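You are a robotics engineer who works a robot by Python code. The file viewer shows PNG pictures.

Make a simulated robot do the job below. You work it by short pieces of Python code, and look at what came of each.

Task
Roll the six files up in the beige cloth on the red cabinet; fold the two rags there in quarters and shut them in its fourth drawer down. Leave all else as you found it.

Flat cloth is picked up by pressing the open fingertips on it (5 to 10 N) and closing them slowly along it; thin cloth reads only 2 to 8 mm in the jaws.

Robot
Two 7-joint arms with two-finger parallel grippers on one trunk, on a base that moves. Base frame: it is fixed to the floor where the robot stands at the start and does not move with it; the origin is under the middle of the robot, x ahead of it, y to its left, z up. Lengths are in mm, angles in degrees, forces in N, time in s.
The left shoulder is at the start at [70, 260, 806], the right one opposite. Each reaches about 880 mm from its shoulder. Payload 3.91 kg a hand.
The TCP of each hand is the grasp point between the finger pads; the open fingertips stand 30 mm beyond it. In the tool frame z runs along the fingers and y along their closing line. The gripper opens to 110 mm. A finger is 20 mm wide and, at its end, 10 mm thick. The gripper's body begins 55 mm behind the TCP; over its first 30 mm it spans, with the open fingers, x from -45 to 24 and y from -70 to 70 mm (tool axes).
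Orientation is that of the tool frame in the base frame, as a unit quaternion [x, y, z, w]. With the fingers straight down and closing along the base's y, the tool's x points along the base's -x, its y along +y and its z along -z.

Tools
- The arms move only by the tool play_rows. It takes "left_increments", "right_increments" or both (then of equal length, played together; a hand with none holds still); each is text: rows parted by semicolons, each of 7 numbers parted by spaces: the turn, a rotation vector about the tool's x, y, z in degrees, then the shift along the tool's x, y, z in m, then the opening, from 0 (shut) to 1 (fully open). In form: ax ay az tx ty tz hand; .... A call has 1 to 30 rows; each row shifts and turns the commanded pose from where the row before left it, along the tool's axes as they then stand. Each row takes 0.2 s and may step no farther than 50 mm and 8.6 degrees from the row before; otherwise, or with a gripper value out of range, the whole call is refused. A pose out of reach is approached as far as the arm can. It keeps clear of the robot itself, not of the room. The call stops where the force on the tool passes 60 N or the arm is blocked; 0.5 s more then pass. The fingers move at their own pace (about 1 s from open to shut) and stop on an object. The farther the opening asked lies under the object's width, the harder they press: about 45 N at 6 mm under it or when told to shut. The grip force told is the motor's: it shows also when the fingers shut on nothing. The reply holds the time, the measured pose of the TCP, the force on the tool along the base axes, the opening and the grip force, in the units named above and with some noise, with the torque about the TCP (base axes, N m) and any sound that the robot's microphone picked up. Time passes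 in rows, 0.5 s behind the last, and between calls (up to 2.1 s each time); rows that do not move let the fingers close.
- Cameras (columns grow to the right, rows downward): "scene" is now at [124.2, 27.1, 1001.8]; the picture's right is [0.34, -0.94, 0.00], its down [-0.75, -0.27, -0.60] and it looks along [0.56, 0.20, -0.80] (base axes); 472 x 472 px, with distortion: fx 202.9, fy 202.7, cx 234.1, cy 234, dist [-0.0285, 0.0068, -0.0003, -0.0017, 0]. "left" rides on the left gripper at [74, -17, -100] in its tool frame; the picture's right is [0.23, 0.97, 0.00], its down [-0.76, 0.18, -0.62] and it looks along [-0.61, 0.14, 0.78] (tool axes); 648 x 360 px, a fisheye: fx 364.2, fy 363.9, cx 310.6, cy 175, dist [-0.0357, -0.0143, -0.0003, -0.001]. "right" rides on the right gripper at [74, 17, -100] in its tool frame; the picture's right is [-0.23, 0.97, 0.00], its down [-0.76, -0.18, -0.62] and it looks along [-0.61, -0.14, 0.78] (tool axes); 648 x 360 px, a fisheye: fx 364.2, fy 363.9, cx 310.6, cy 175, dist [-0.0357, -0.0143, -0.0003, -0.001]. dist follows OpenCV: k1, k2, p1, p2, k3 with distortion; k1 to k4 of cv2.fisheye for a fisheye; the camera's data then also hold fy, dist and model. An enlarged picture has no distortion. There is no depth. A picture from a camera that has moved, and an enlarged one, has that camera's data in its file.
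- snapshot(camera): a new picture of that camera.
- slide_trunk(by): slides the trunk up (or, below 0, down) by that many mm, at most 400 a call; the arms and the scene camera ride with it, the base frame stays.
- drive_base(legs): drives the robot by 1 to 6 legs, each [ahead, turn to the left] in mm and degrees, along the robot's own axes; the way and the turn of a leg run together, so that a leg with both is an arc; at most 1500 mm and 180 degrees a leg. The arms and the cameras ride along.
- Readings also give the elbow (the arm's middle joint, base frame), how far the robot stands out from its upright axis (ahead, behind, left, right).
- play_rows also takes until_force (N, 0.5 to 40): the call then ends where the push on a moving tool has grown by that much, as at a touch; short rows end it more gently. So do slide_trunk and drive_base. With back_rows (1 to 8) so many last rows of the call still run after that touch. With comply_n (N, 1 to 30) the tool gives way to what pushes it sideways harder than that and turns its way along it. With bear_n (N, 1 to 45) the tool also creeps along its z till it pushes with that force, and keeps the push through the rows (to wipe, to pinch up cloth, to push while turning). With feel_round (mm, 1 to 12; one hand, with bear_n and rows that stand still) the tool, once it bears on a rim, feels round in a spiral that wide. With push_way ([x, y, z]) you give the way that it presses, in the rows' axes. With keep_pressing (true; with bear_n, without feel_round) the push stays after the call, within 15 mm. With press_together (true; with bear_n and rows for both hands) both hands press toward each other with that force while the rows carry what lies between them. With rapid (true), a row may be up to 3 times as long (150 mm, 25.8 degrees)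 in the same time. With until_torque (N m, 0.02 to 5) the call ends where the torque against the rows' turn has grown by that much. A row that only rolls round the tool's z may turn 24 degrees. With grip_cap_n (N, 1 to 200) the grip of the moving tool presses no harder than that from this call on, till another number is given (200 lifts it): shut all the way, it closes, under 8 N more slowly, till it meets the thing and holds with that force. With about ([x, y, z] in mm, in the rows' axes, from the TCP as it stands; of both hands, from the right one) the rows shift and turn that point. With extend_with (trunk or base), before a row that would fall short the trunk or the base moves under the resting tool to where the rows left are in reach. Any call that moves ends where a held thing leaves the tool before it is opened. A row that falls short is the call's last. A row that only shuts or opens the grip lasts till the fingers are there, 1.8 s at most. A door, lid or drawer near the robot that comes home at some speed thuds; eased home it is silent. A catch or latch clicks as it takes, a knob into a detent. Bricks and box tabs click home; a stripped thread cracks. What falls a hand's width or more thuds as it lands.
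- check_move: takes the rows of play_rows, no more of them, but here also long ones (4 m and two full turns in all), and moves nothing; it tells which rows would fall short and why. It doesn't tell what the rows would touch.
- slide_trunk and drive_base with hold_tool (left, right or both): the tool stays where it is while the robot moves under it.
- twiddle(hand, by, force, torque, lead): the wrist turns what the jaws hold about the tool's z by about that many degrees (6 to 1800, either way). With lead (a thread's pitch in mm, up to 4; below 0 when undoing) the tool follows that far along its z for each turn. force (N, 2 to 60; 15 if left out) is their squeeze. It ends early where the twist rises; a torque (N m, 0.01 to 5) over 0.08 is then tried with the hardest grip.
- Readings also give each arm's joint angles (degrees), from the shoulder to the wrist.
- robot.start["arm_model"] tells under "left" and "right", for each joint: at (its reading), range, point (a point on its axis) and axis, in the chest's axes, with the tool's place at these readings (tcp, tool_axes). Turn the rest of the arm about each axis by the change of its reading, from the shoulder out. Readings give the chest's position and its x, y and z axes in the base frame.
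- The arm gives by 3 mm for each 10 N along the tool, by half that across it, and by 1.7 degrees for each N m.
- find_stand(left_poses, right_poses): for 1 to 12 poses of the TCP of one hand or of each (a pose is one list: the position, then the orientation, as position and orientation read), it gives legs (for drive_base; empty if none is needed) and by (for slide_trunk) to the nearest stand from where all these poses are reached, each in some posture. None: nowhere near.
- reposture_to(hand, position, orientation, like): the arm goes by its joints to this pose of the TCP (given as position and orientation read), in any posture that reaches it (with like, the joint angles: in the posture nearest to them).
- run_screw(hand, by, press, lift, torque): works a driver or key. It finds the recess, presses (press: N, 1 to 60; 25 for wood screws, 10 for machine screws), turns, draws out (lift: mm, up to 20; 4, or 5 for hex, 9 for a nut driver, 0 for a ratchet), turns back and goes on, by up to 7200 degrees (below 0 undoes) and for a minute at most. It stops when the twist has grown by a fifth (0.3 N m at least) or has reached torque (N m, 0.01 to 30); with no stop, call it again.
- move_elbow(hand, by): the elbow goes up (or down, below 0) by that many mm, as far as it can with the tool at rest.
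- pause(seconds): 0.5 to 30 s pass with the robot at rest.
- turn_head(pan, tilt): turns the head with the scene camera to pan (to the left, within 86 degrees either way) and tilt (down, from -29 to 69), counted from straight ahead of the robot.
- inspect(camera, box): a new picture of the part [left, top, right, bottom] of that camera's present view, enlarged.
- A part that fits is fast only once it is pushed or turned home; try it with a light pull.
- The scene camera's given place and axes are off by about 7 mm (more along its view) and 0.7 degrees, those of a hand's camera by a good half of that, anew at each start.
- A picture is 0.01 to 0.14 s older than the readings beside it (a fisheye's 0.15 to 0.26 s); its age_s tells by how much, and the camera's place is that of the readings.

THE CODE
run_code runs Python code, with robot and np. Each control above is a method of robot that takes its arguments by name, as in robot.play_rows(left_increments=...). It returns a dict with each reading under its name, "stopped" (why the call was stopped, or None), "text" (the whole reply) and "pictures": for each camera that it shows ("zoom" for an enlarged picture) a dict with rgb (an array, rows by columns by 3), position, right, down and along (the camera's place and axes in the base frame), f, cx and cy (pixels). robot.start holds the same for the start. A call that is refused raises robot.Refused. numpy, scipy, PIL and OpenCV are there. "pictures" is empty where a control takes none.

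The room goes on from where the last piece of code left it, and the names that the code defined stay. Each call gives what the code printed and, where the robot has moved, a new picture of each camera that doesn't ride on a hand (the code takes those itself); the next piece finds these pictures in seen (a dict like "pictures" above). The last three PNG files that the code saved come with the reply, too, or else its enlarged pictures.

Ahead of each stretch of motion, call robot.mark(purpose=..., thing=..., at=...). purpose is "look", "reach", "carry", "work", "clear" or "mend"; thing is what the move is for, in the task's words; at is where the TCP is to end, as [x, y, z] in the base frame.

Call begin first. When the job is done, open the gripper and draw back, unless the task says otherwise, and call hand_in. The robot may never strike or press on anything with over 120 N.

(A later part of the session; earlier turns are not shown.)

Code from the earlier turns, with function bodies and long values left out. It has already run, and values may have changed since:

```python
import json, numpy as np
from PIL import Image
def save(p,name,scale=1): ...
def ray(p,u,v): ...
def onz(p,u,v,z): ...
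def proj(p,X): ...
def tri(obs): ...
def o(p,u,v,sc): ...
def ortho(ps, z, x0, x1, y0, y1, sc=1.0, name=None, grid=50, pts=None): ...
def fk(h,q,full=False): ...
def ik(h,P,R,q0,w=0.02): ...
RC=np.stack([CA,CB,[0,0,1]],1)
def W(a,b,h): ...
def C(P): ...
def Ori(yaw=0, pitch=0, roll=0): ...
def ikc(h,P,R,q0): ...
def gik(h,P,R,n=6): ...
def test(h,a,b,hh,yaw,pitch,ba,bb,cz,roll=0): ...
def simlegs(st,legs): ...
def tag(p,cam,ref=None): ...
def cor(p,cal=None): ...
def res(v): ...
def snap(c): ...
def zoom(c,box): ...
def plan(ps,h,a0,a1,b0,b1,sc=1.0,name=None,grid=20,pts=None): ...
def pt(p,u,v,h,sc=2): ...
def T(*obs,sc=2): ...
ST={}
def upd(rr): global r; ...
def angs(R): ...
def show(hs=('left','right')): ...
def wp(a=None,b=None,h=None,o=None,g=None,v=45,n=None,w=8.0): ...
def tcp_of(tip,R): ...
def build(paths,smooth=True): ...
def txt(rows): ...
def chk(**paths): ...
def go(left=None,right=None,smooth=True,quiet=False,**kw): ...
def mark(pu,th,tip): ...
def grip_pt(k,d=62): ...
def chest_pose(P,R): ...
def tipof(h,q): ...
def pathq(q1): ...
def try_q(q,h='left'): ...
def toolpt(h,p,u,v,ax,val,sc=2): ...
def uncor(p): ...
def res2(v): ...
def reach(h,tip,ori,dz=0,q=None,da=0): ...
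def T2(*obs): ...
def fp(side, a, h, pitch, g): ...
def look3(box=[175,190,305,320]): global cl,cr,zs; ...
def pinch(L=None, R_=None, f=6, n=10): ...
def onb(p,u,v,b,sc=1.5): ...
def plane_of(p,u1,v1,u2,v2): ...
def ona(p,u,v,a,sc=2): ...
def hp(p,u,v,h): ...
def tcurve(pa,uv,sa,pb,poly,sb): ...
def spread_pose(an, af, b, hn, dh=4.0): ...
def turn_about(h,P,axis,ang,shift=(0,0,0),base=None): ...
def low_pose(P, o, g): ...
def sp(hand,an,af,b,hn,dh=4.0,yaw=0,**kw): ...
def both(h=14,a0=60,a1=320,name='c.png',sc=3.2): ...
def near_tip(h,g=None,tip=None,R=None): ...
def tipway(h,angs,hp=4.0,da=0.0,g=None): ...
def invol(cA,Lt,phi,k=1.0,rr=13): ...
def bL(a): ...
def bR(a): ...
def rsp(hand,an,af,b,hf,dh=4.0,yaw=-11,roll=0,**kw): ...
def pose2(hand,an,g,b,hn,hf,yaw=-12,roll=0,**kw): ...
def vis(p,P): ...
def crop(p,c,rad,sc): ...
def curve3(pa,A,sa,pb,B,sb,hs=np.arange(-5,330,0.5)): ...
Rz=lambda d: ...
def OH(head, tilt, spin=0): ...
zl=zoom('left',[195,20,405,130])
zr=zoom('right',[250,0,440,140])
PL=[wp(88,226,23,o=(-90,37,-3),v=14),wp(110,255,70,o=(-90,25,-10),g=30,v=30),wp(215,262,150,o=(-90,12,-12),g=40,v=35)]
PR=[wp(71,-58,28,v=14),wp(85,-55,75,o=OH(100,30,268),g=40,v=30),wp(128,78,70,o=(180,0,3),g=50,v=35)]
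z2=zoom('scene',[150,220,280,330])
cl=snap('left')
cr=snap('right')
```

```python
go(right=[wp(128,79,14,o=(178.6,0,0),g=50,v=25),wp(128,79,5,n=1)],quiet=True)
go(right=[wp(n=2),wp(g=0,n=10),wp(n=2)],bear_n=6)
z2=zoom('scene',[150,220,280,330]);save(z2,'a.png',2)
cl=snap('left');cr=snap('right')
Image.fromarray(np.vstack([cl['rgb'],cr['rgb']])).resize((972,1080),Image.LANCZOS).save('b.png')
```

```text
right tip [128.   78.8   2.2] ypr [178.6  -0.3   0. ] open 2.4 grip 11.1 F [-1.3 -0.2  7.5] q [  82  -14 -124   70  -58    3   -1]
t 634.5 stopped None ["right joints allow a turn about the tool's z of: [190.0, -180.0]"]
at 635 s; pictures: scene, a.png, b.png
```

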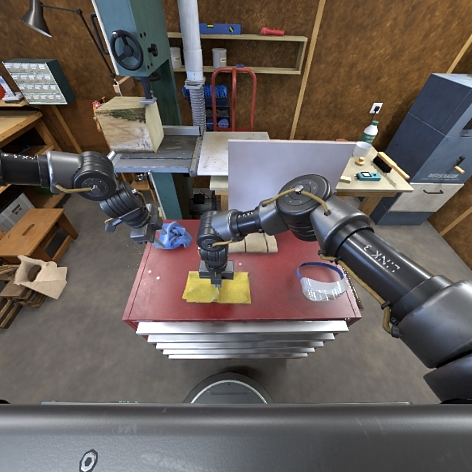

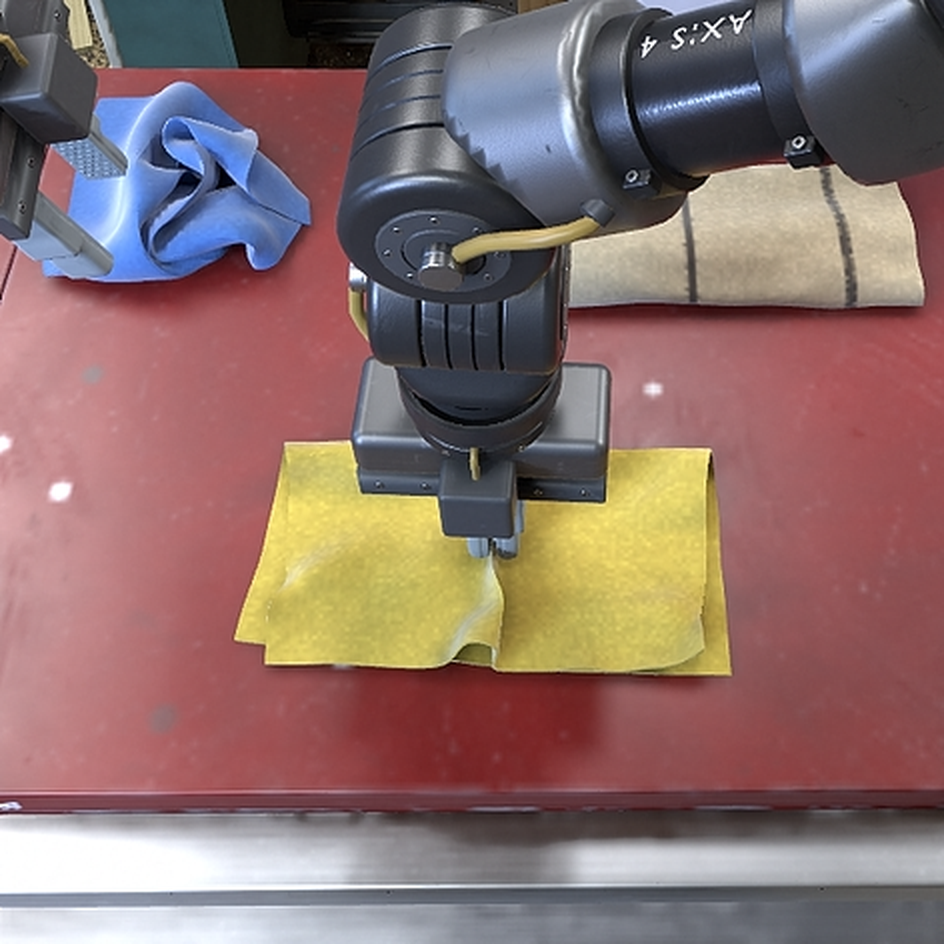

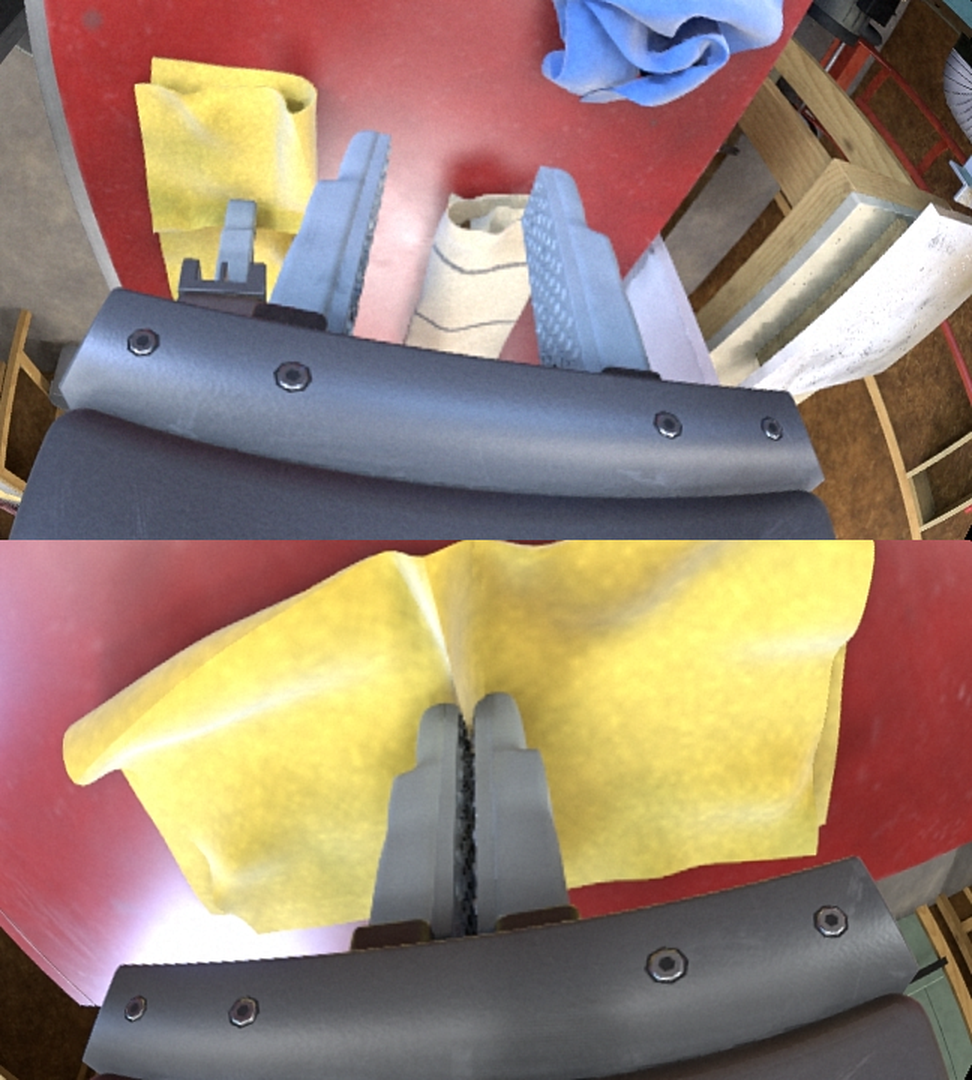

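```python
mark('mend','yellow rag',(128,79,3))
go(right=[wp(g=52,n=8),wp(n=1)],bear_n=5)
z2=zoom('scene',[150,220,280,330]);save(z2,'a.png',2)
cl=snap('left');cr=snap('right')
Image.fromarray(np.vstack([cl['rgb'],cr['rgb']])).resize((972,1080),Image.LANCZOS).save('b.png')
```

```text
right tip [127.9  78.4   2.3] ypr [178.7   0.1  -0.2] open 51.6 grip 0.0 F [-0.7 -0.1  4.8] q [  82  -14 -124   71  -58    2   -1]
t 642.7 stopped None ["right joints allow a turn about the tool's z of: [190.0, -180.0]"]
at 643 s; pictures: scene, a.png, b.png
```

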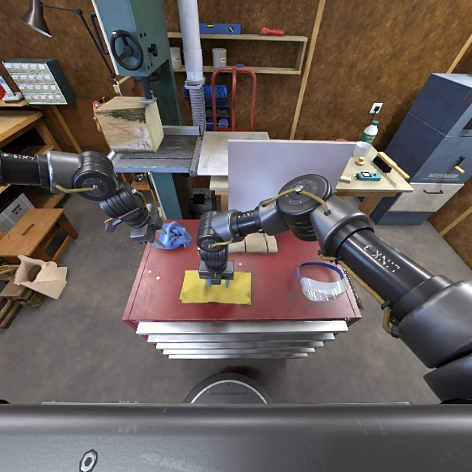

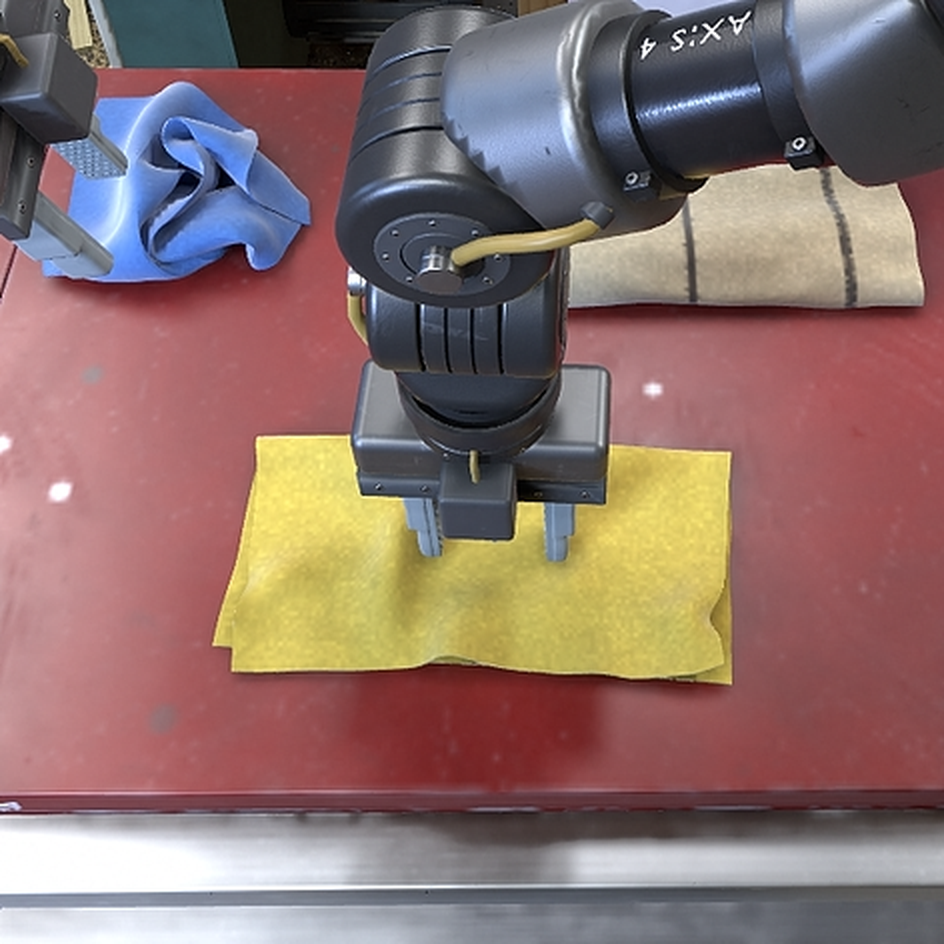

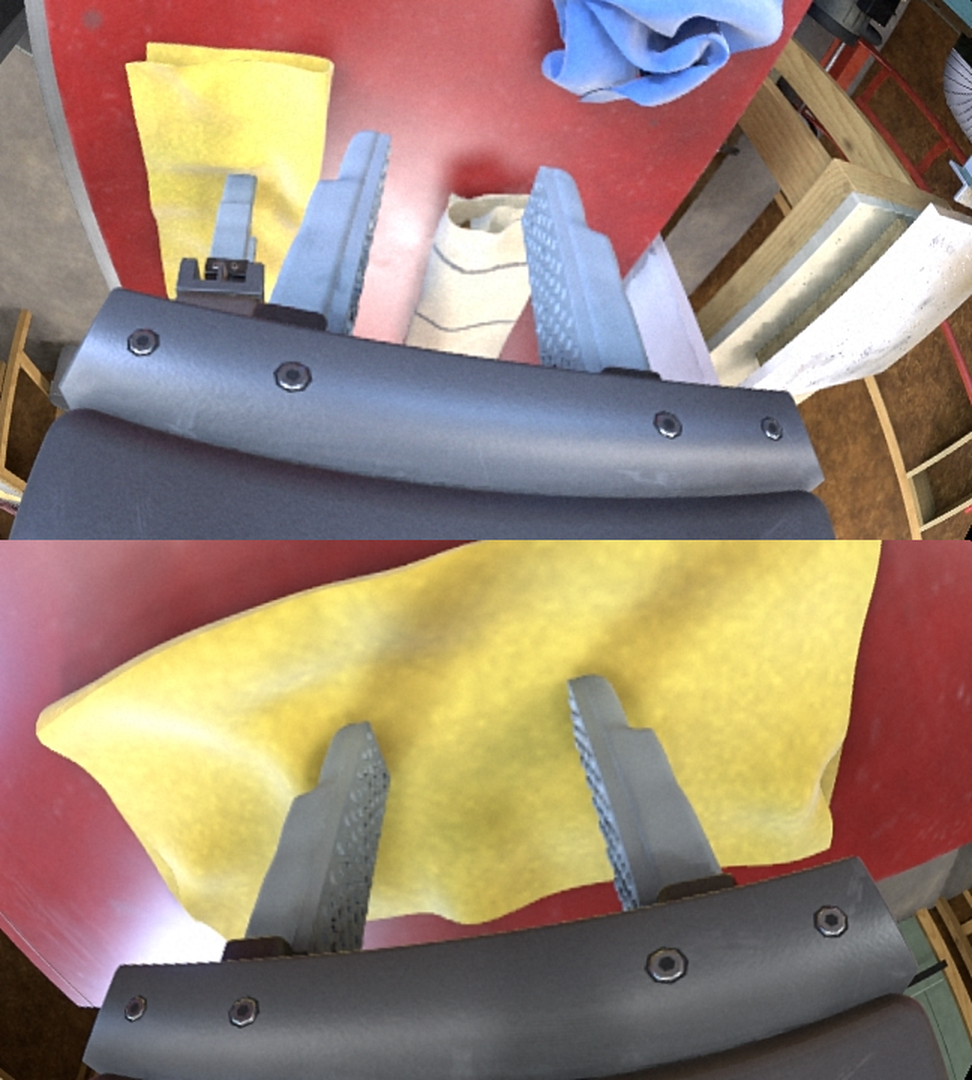

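```python
z3=zoom('scene',[112,250,202,335]);save(z3,'a.png',2)
plan(z3,0,-20,280,150,440,3,'c.png')
zl=zoom('left',[0,0,140,120]);save(zl,'b.png',1)
```

```text
at 643 s; pictures: a.png, c.png, b.png
```

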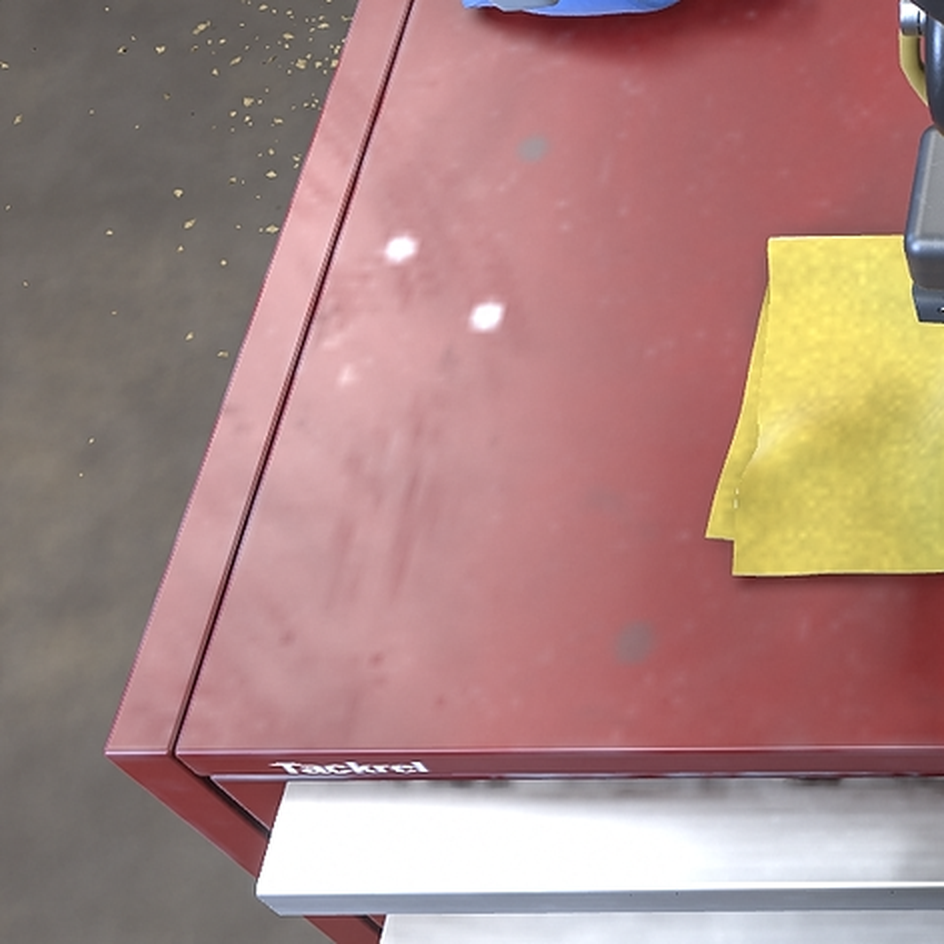

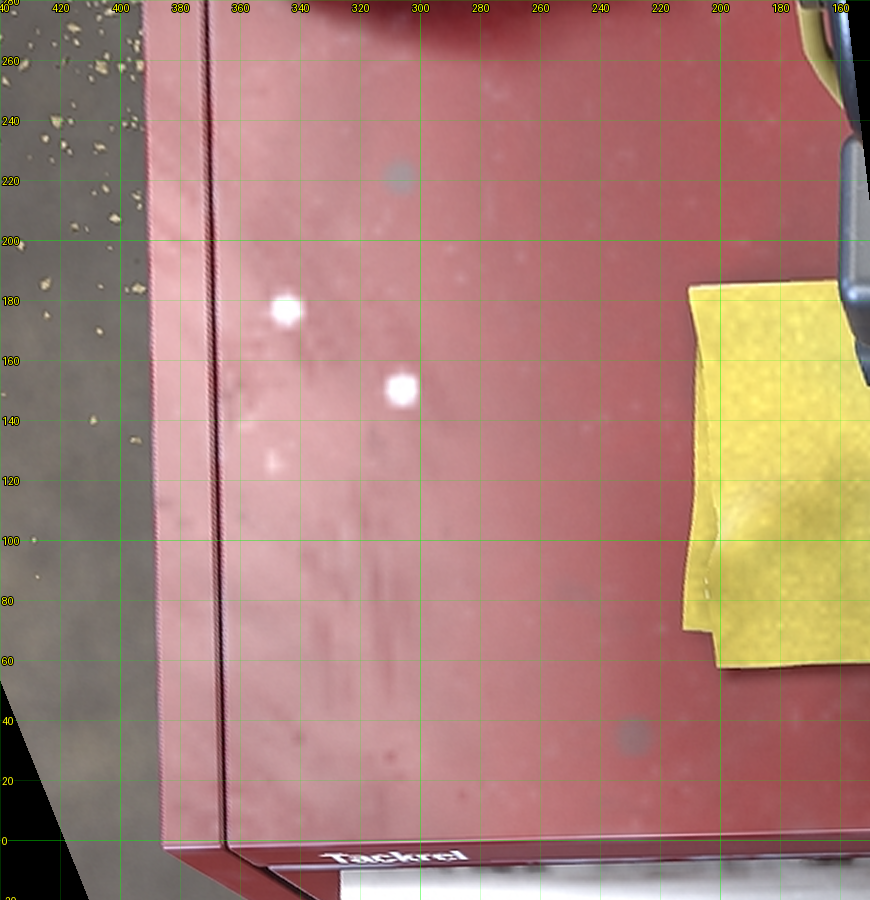

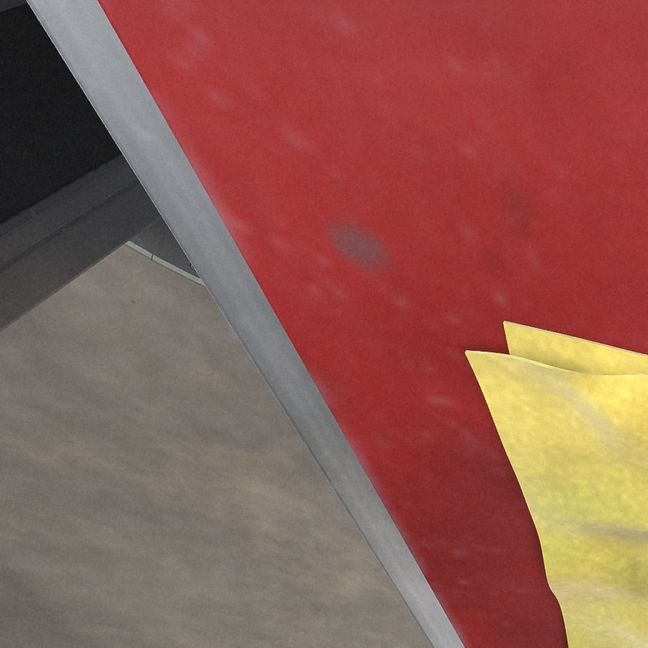

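```python
ST['right']['g']=52
PL=[wp(190,245,120,g=50,n=2),wp(135,180,50,o=(-90,0,0),g=66,v=35),wp(126,171,22,v=25),wp(126,171,5,v=10)]
PR=[wp(128,72,45,n=2),wp(135,-60,110,o=(150,5,10),v=35),wp(150,-150,140,o=(125,10,15),v=45),wp(165,-235,155,o=(100,15,15),g=40,v=45)]
mark('work','yellow rag',(126,379,4))
chk(left=PL,right=PR)
go(left=PL,right=PR)
cl=snap('left');save(cl,'b.png',1.5)
```

```text
{'left': 15, 'right': 15}
every row is in reach
left tip [127.2 172.7   4.2] ypr [-90.1   0.4   0.1] open 65.8 grip 0.1 F [-0.1 -0.3  0.9] q [  84   14 -125   95  -54   -9   80]
right tip [ 165.5 -235.5  150.9] ypr [99.7 14.5 15.1] open 39.8 grip 0.1 F [-1.4  1.2 -0.1] q [  93   52 -110  116  -53  -12   53]
t 646.8 stopped None ["left joints allow a turn about the tool's z of: [260.0, -100.0]", "right joints allow a turn about the tool's z of: [120.0, -230.0]"]
at 647 s; pictures: scene, b.png
```

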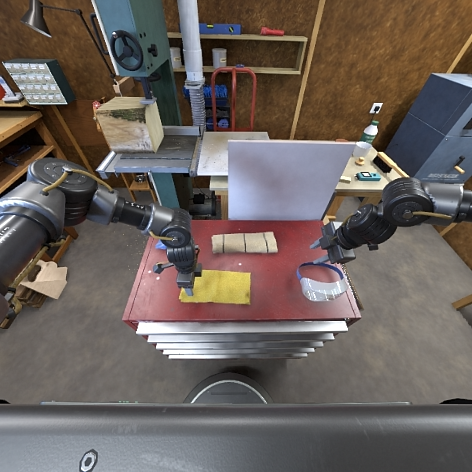

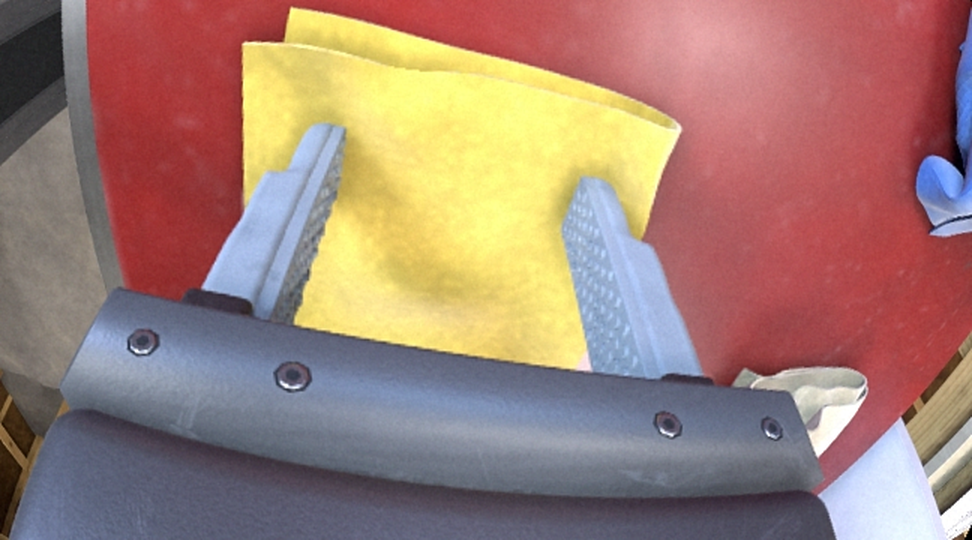

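```python
go(left=[wp(128,235,v=15)],bear_n=2.5)
cl=snap('left');save(cl,'b.png',1.5)
z2=zoom('scene',[130,230,260,330]);save(z2,'a.png',2)
```

```text
left tip [127.8 235.6   3.4] ypr [-90.1   0.4   0.1] open 65.8 grip 0.1 F [-0.2 -0.9  2.9] q [  85   22 -127   98  -52  -10   73]
t 648.3 stopped None ["left joints allow a turn about the tool's z of: [250.0, -110.0]"]
at 648 s; pictures: scene, b.png, a.png
```

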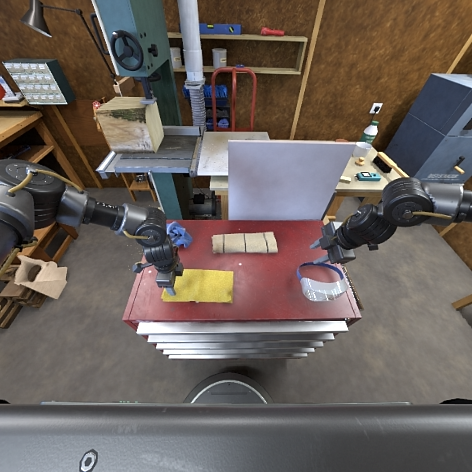

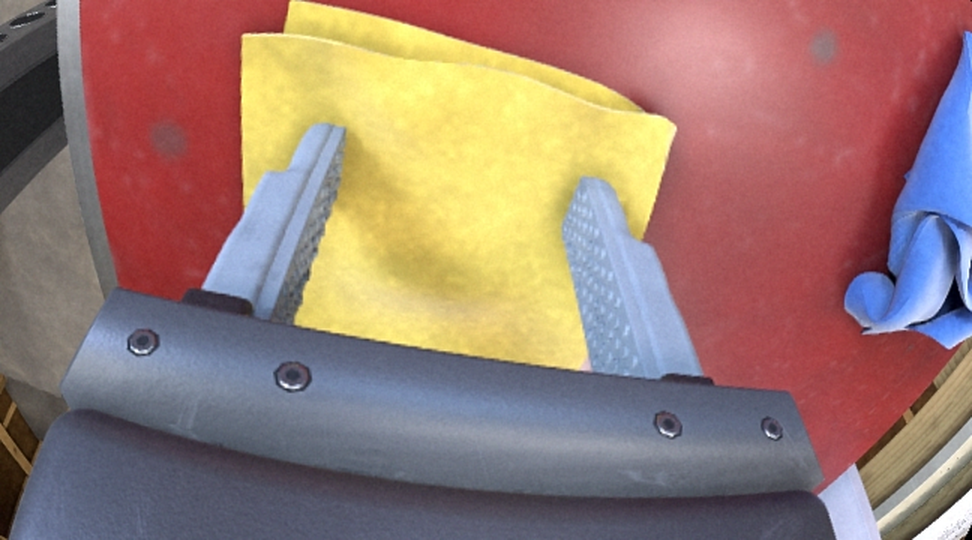

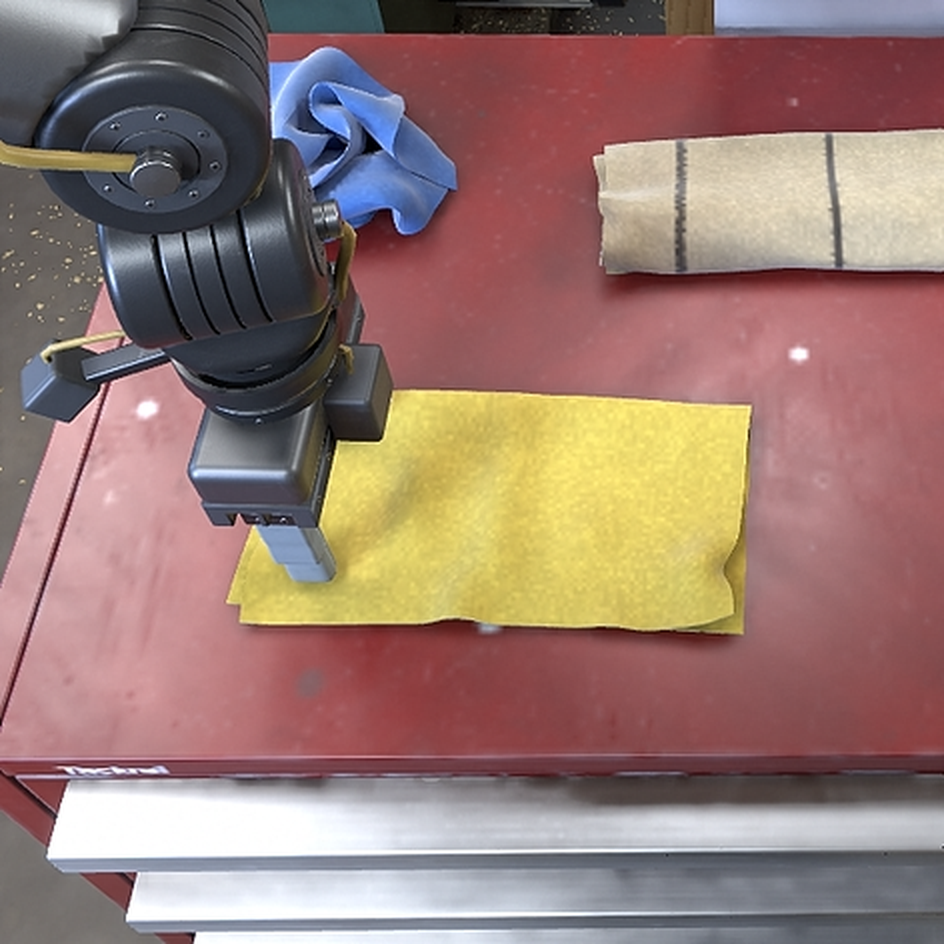

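```python
go(left=[wp(128,382,v=22)],bear_n=2.5)
PL=[wp(128,384,40,v=20),wp(125,425,50,o=OH(-90,30,60),g=45,v=30),wp(122,445,12,o=OH(-90,68,90),g=36,v=30)]
print((RC.T@OH(-90,68,90)).round(2))
chk(left=PL)
```

```text
left tip [127.8 381.9   3.1] ypr [-90.2   0.3  -0. ] open 65.8 grip 0.0 F [-0.2 -0.7  2.7] q [  87   40 -130   97  -48   -7   54]
t 650.1 stopped None ["left joints allow a turn about the tool's z of: [230.0, -120.0]"]
[[ 1.  -0.   0. ]
 [ 0.  -0.4 -0.9]
 [ 0.   0.9 -0.4]]
{'left': 25}
every row is in reach
at 650 s; pictures: scene
```

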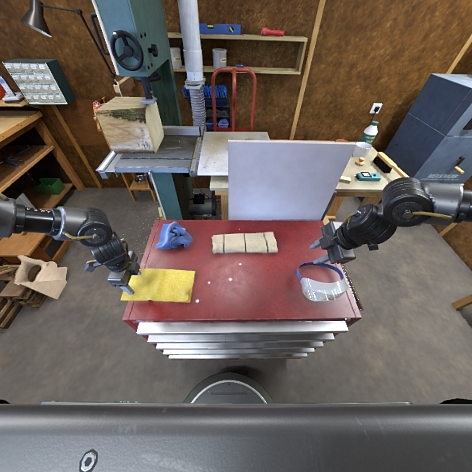

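```python
mark('reach','yellow rag',(122,396,5))
PL=[wp(128,386,32,v=20),wp(125,425,48,o=OH(-90,32,138),g=45,v=30),wp(122,440,12,o=OH(-90,68,90),g=36,v=30)]
chk(left=PL);go(left=PL)
cl=snap('left');save(cl,'b.png',2)
z2=zoom('scene',[100,245,200,325]);save(z2,'a.png',2);plan(z2,2,-20,280,150,460,3,'c.png')
```

```text
{'left': 17}
every row is in reach
left tip [123.2 440.2  11.4] ypr [179.7  -0.3 -67.8] open 37.6 grip 0.0 F [ 0.7  0.3 -0.7] q [  53   49 -112   40    2   84  -51]
t 654.0 stopped None ["left joints allow a turn about the tool's z of: [160.0, -230.0]"]
at 654 s; pictures: scene, b.png, a.png, c.png
```

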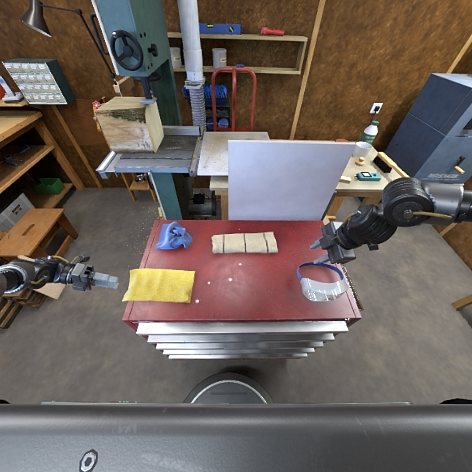

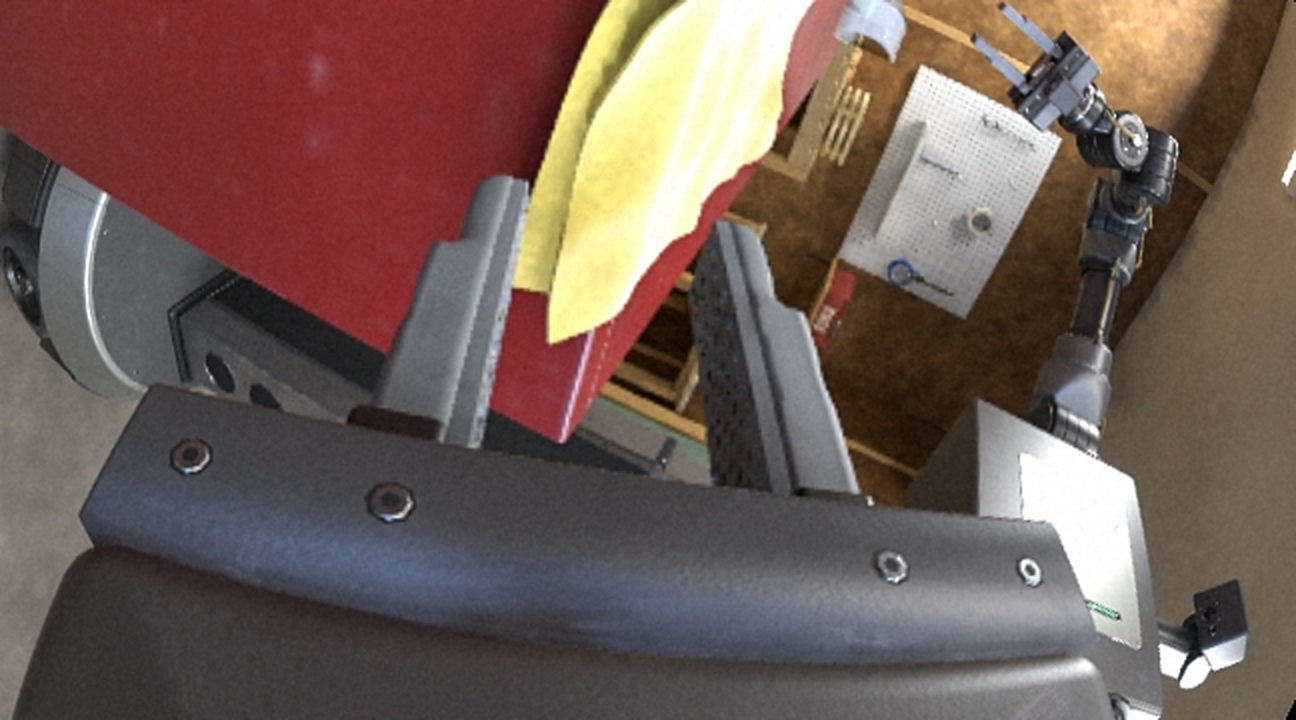

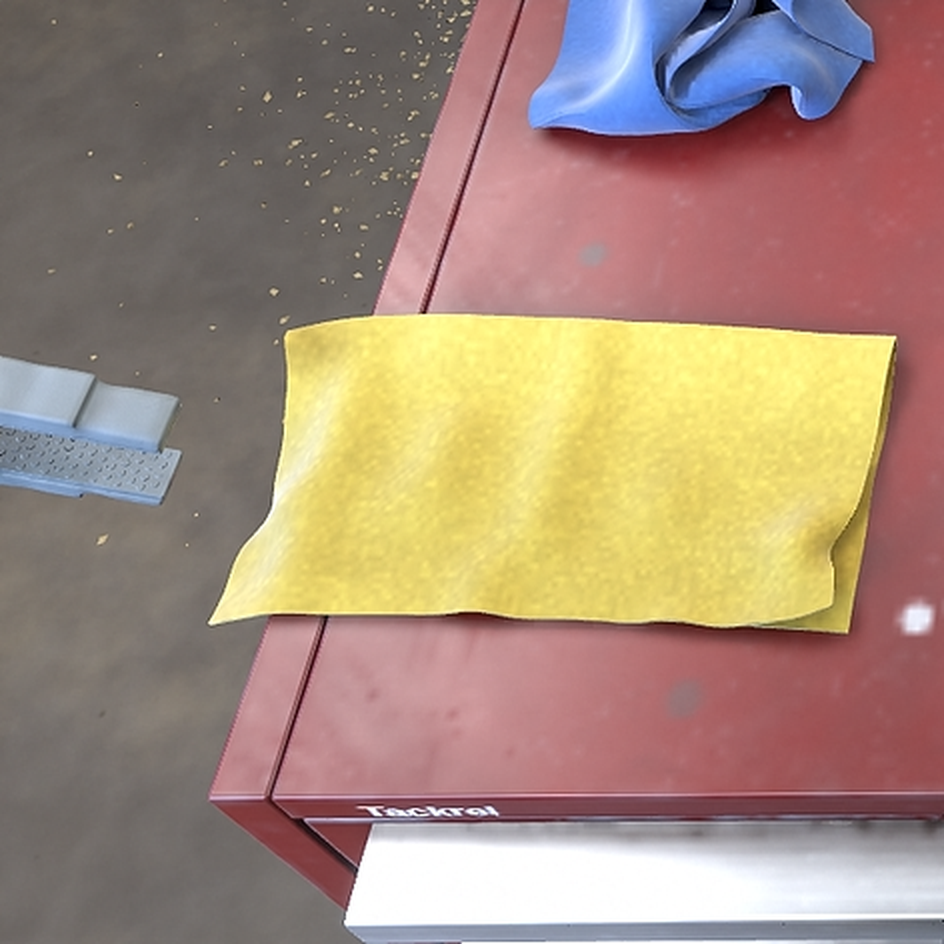

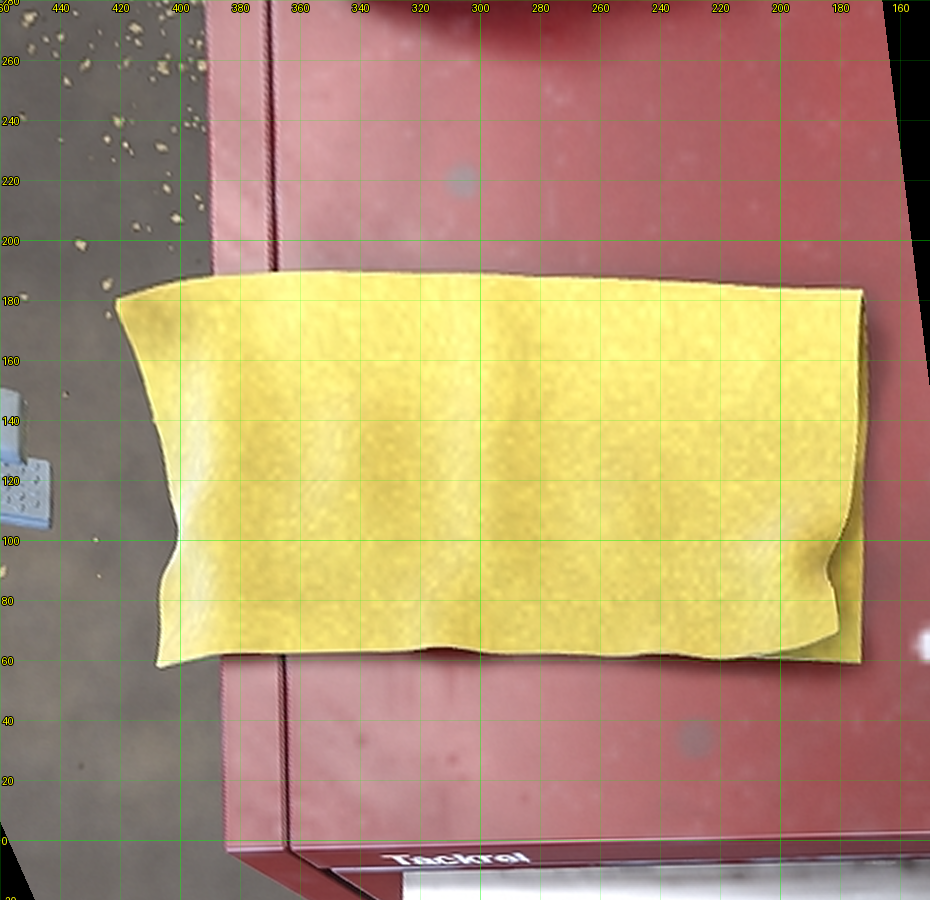

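```python
for u,v in ((605,0),(570,70),(548,140),(532,200),(515,288)):
    print('low',[ona(cl,u,v,a,2).round(0).tolist() for a in (150,122,90,72)])
for u,v in ((680,5),(620,70),(585,130),(565,220),(549,343)):
    print('top',[ona(cl,u,v,a,2).round(0).tolist() for a in (150,122,90,62)])
print(T2((cl,549,343,2),(z2,208,625,2)))
```

```text
low [[150.0, 337.0, -41.0], [122.0, 206.0, -92.0], [90.0, 57.0, -150.0], [72.0, -28.0, -183.0]]
low [[150.0, 422.0, -12.0], [122.0, 340.0, -47.0], [90.0, 245.0, -87.0], [72.0, 192.0, -109.0]]
low [[150.0, 462.0, 3.0], [122.0, 402.0, -23.0], [90.0, 333.0, -53.0], [72.0, 295.0, -70.0]]
low [[150.0, 484.0, 12.0], [122.0, 435.0, -10.0], [90.0, 380.0, -34.0], [72.0, 349.0, -48.0]]
low [[150.0, 504.0, 20.0], [122.0, 468.0, 4.0], [90.0, 426.0, -14.0], [72.0, 403.0, -25.0]]
top [[150.0, 306.0, -24.0], [122.0, 157.0, -65.0], [90.0, -12.0, -112.0], [62.0, -161.0, -154.0]]
top [[150.0, 411.0, -5.0], [122.0, 321.0, -35.0], [90.0, 219.0, -70.0], [62.0, 130.0, -101.0]]
top [[150.0, 453.0, 6.0], [122.0, 387.0, -19.0], [90.0, 312.0, -47.0], [62.0, 246.0, -72.0]]
top [[150.0, 486.0, 18.0], [122.0, 438.0, 0.0], [90.0, 384.0, -20.0], [62.0, 337.0, -38.0]]
top [[150.0, 511.0, 28.0], [122.0, 478.0, 17.0], [90.0, 441.0, 3.0], [62.0, 408.0, -8.0]]
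([62.4, 411.4, -7.4], [1.9, 1.9])
at 654 s; pictures: none, as the robot has not moved
```

```python
PL=[wp(124,428,-10,o=OH(-90,76,90),g=46,v=20),wp(124,392,-10,v=12)]
chk(left=PL)
```

```text
{'left': 5}
left hand would fall short: row 2 (row 2: the arm is stretched; short by 5.0 mm and 1.0 degrees; another posture of the arm reaches the last pose; with extend_with the robot looks for a place from which the rows are in reach)
at 654 s; pictures: scene
```

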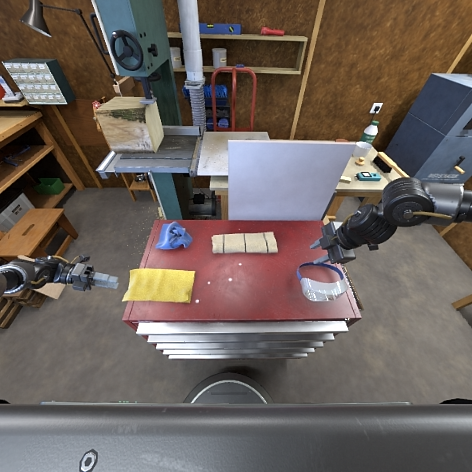

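```python
PL=[wp(124,420,-10,g=48,v=20),wp(124,388,-9,v=12)]
chk(left=PL);go(left=PL)
cl=snap('left');save(cl,'b.png',2)
z2=zoom('scene',[105,260,165,315]);save(z2,'a.png',2)
```

```text
{'left': 5}
every row is in reach
left tip [123.8 387.2  -8.5] ypr [179.8   0.2 -67.8] open 47.6 grip 0.1 F [ 0.4 -0.  -0.4] q [  52   48 -111   48    2   74  -50]
t 655.4 stopped None ["left joints allow a turn about the tool's z of: [170.0, -280.0]"]
at 655 s; pictures: scene, b.png, a.png
```

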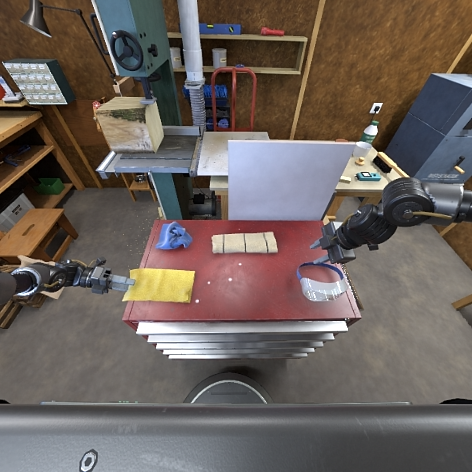

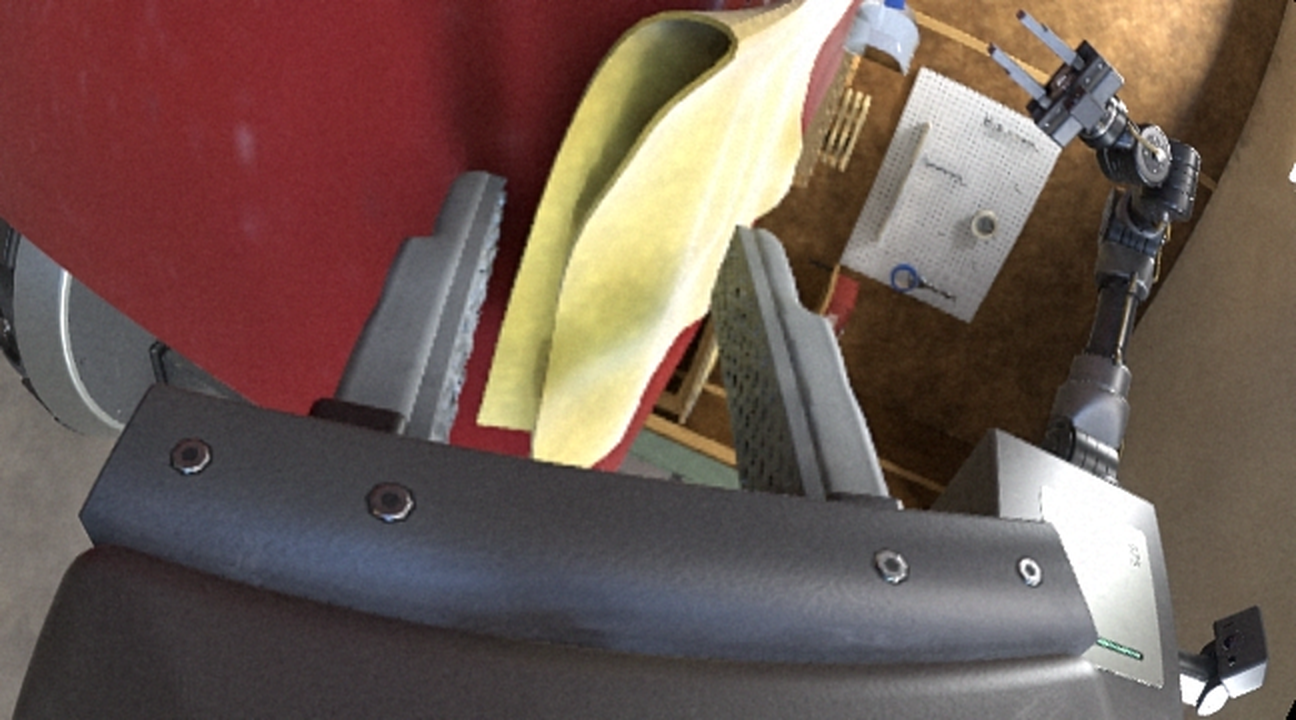

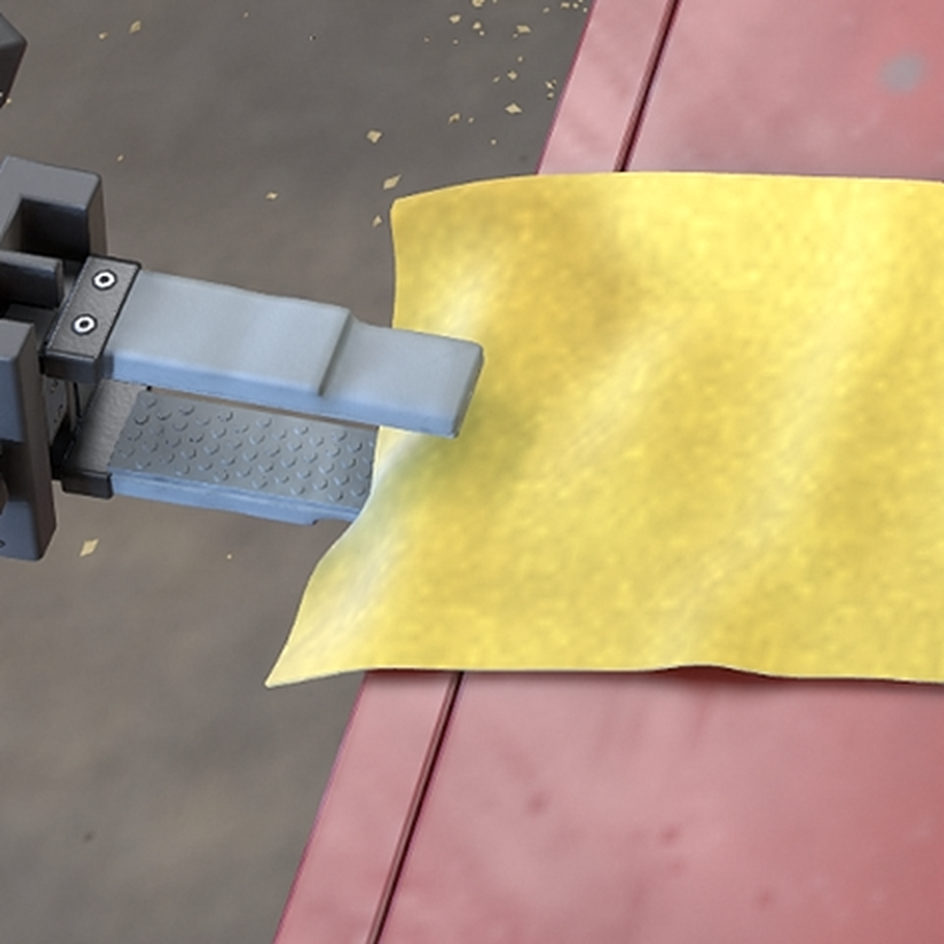

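```python
go(left=[wp(124,384.5,-2,g=48,n=2),wp(124,393.5,10.5,g=36,n=3),wp(124,396,20,g=24,n=2),wp(124,389.5,19,g=16,n=2)],smooth=False)
cl=snap('left');save(cl,'b.png',2)
z2=zoom('scene',[105,260,165,315]);save(z2,'a.png',2)
```

```text
left tip [124.1 389.   18.4] ypr [179.8  -0.2 -67.8] open 15.6 grip 0.2 F [ 0.5  0.1 -0.6] q [  57   52 -114   56    0   71  -50]
t 657.5 stopped None ["left joints allow a turn about the tool's z of: [190.0, -290.0]"]
at 658 s; pictures: scene, b.png, a.png
```

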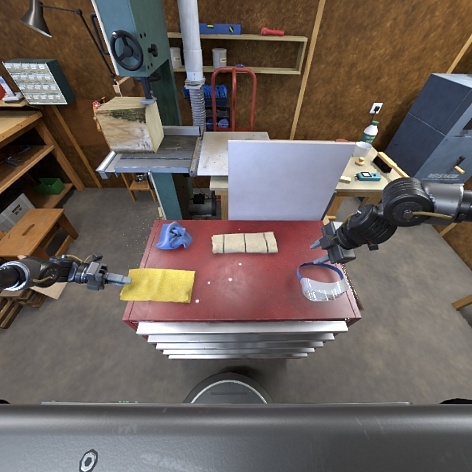

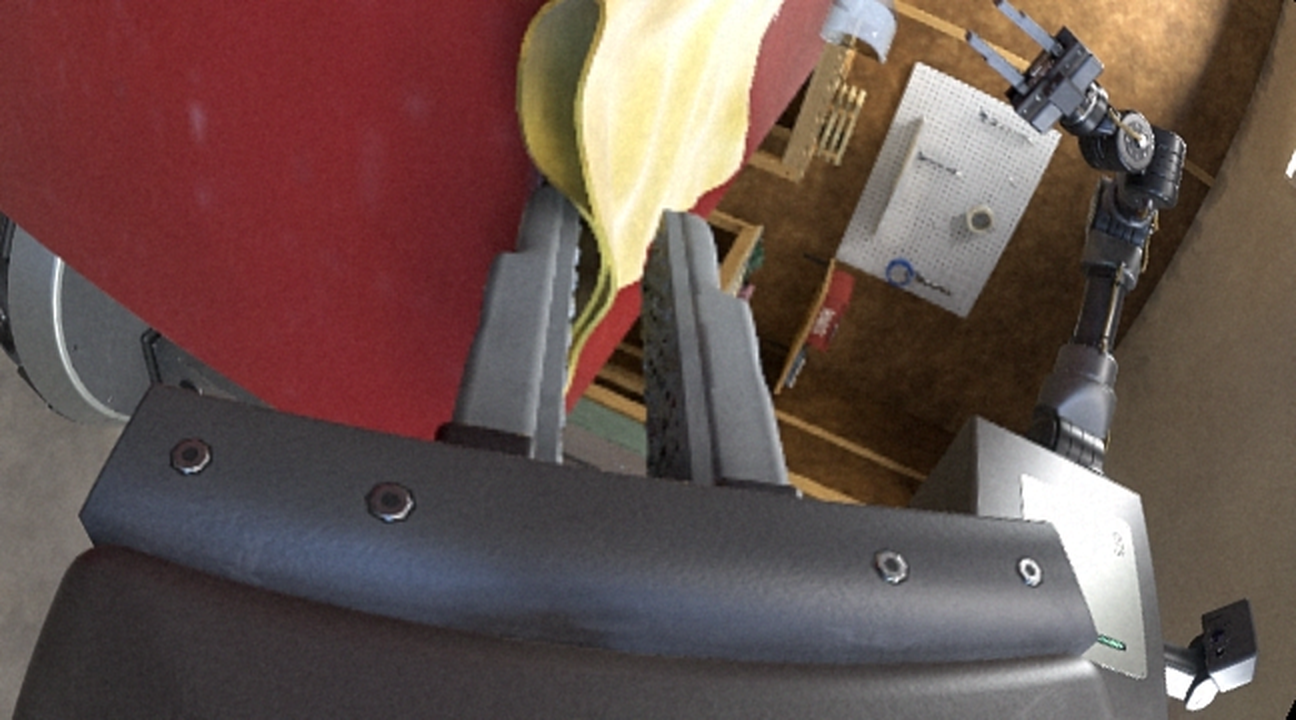

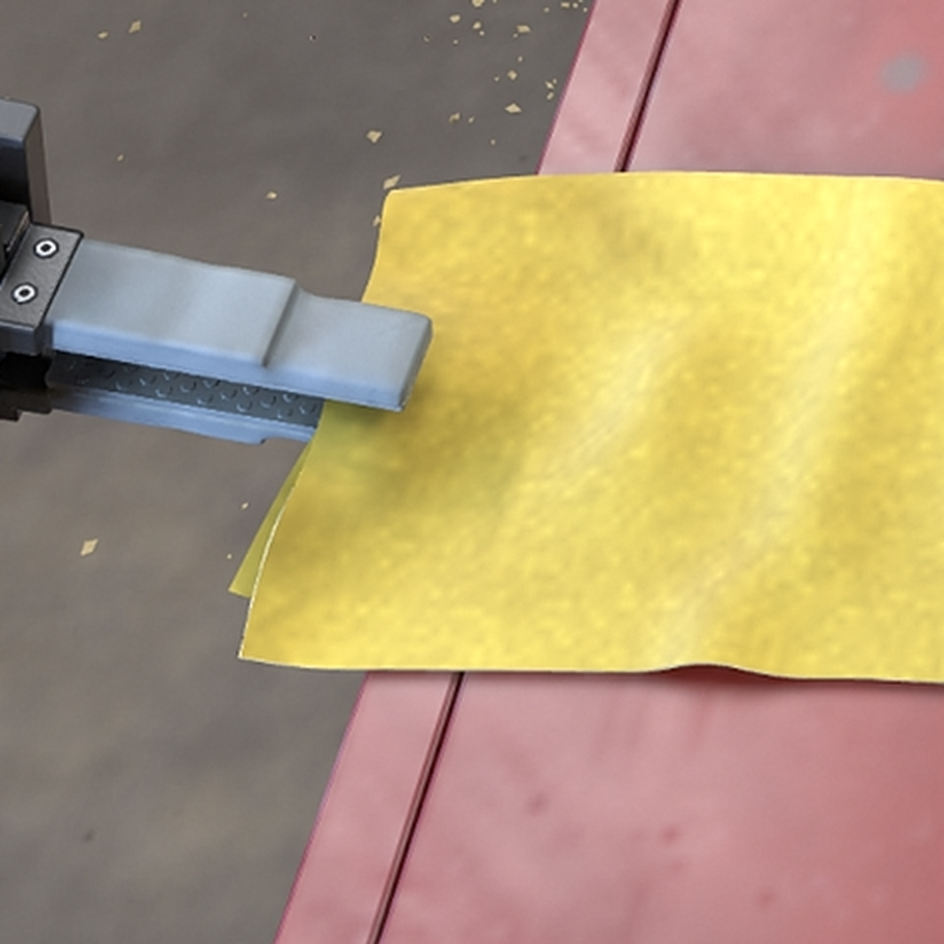

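```python
go(left=[wp(124,391,13,g=0,n=3),wp(n=2)])
for bb in (-50,0,40):
    P1=[wp(124,345,100,o=OH(-90,50,90),v=35),wp(110,240,220,o=OH(-75,28,90),v=35),wp(50,100,250,o=OH(-35,15,90),v=40),wp(-20,bb,235,o=OH(0,8,90),v=40)]
    P2=[wp(-20,bb,235,o=OH(0,8,90),v=100),wp(115,bb,105,o=OH(0,5,90)),wp(60,bb,55,o=OH(0,25,90)),wp(5,bb,10,o=OH(0,45,90))]
    print(bb);chk(left=P1);
    rows,_=build({'left':P1+P2[1:]});R_=np.array(rows['left']);print(len(R_))
    chk(left=[wp(110,240,220,o=OH(-75,28,90),v=150,w=30),wp(-20,bb,235,o=OH(0,8,90),v=100,w=25)]+P2[1:])
```

```text
left tip [123.8 391.3  13. ] ypr [179.9  -0.  -67.8] open 2.6 grip 44.8 F [ 0.4 -0.  -0.4] q [  56   51 -113   54    1   72  -50]
t 658.6 stopped None ["left joints allow a turn about the tool's z of: [180.0, -280.0]"]
-50
{'left': 20}
every row is in reach
31
{'left': 17}
left hand would fall short: row 15, 16, 17 (row 15: joint 2, 5 at its end (1 is at the shoulder); short by 15.0 mm and 4.0 degrees; another posture of the arm reaches the last pose; with extend_with the robot looks for a place from which the rows are in reach)
0
{'left': 20}
every row is in reach
31
{'left': 17}
left hand would fall short: row 16, 17 (row 16: joint 2, 5 at its end (1 is at the shoulder); short by 28.0 mm and 7.0 degrees; another posture of the arm reaches the last pose; with extend_with the robot looks for a place from which the rows are in reach)
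40
{'left': 20}
every row is in reach
31
{'left': 17}
left hand would fall short: row 16, 17 (row 16: joint 2, 5 at its end (1 is at the shoulder); short by 22.0 mm and 6.0 degrees; another posture of the arm reaches the last pose; with extend_with the robot looks for a place from which the rows are in reach)
at 659 s; pictures: scene
```

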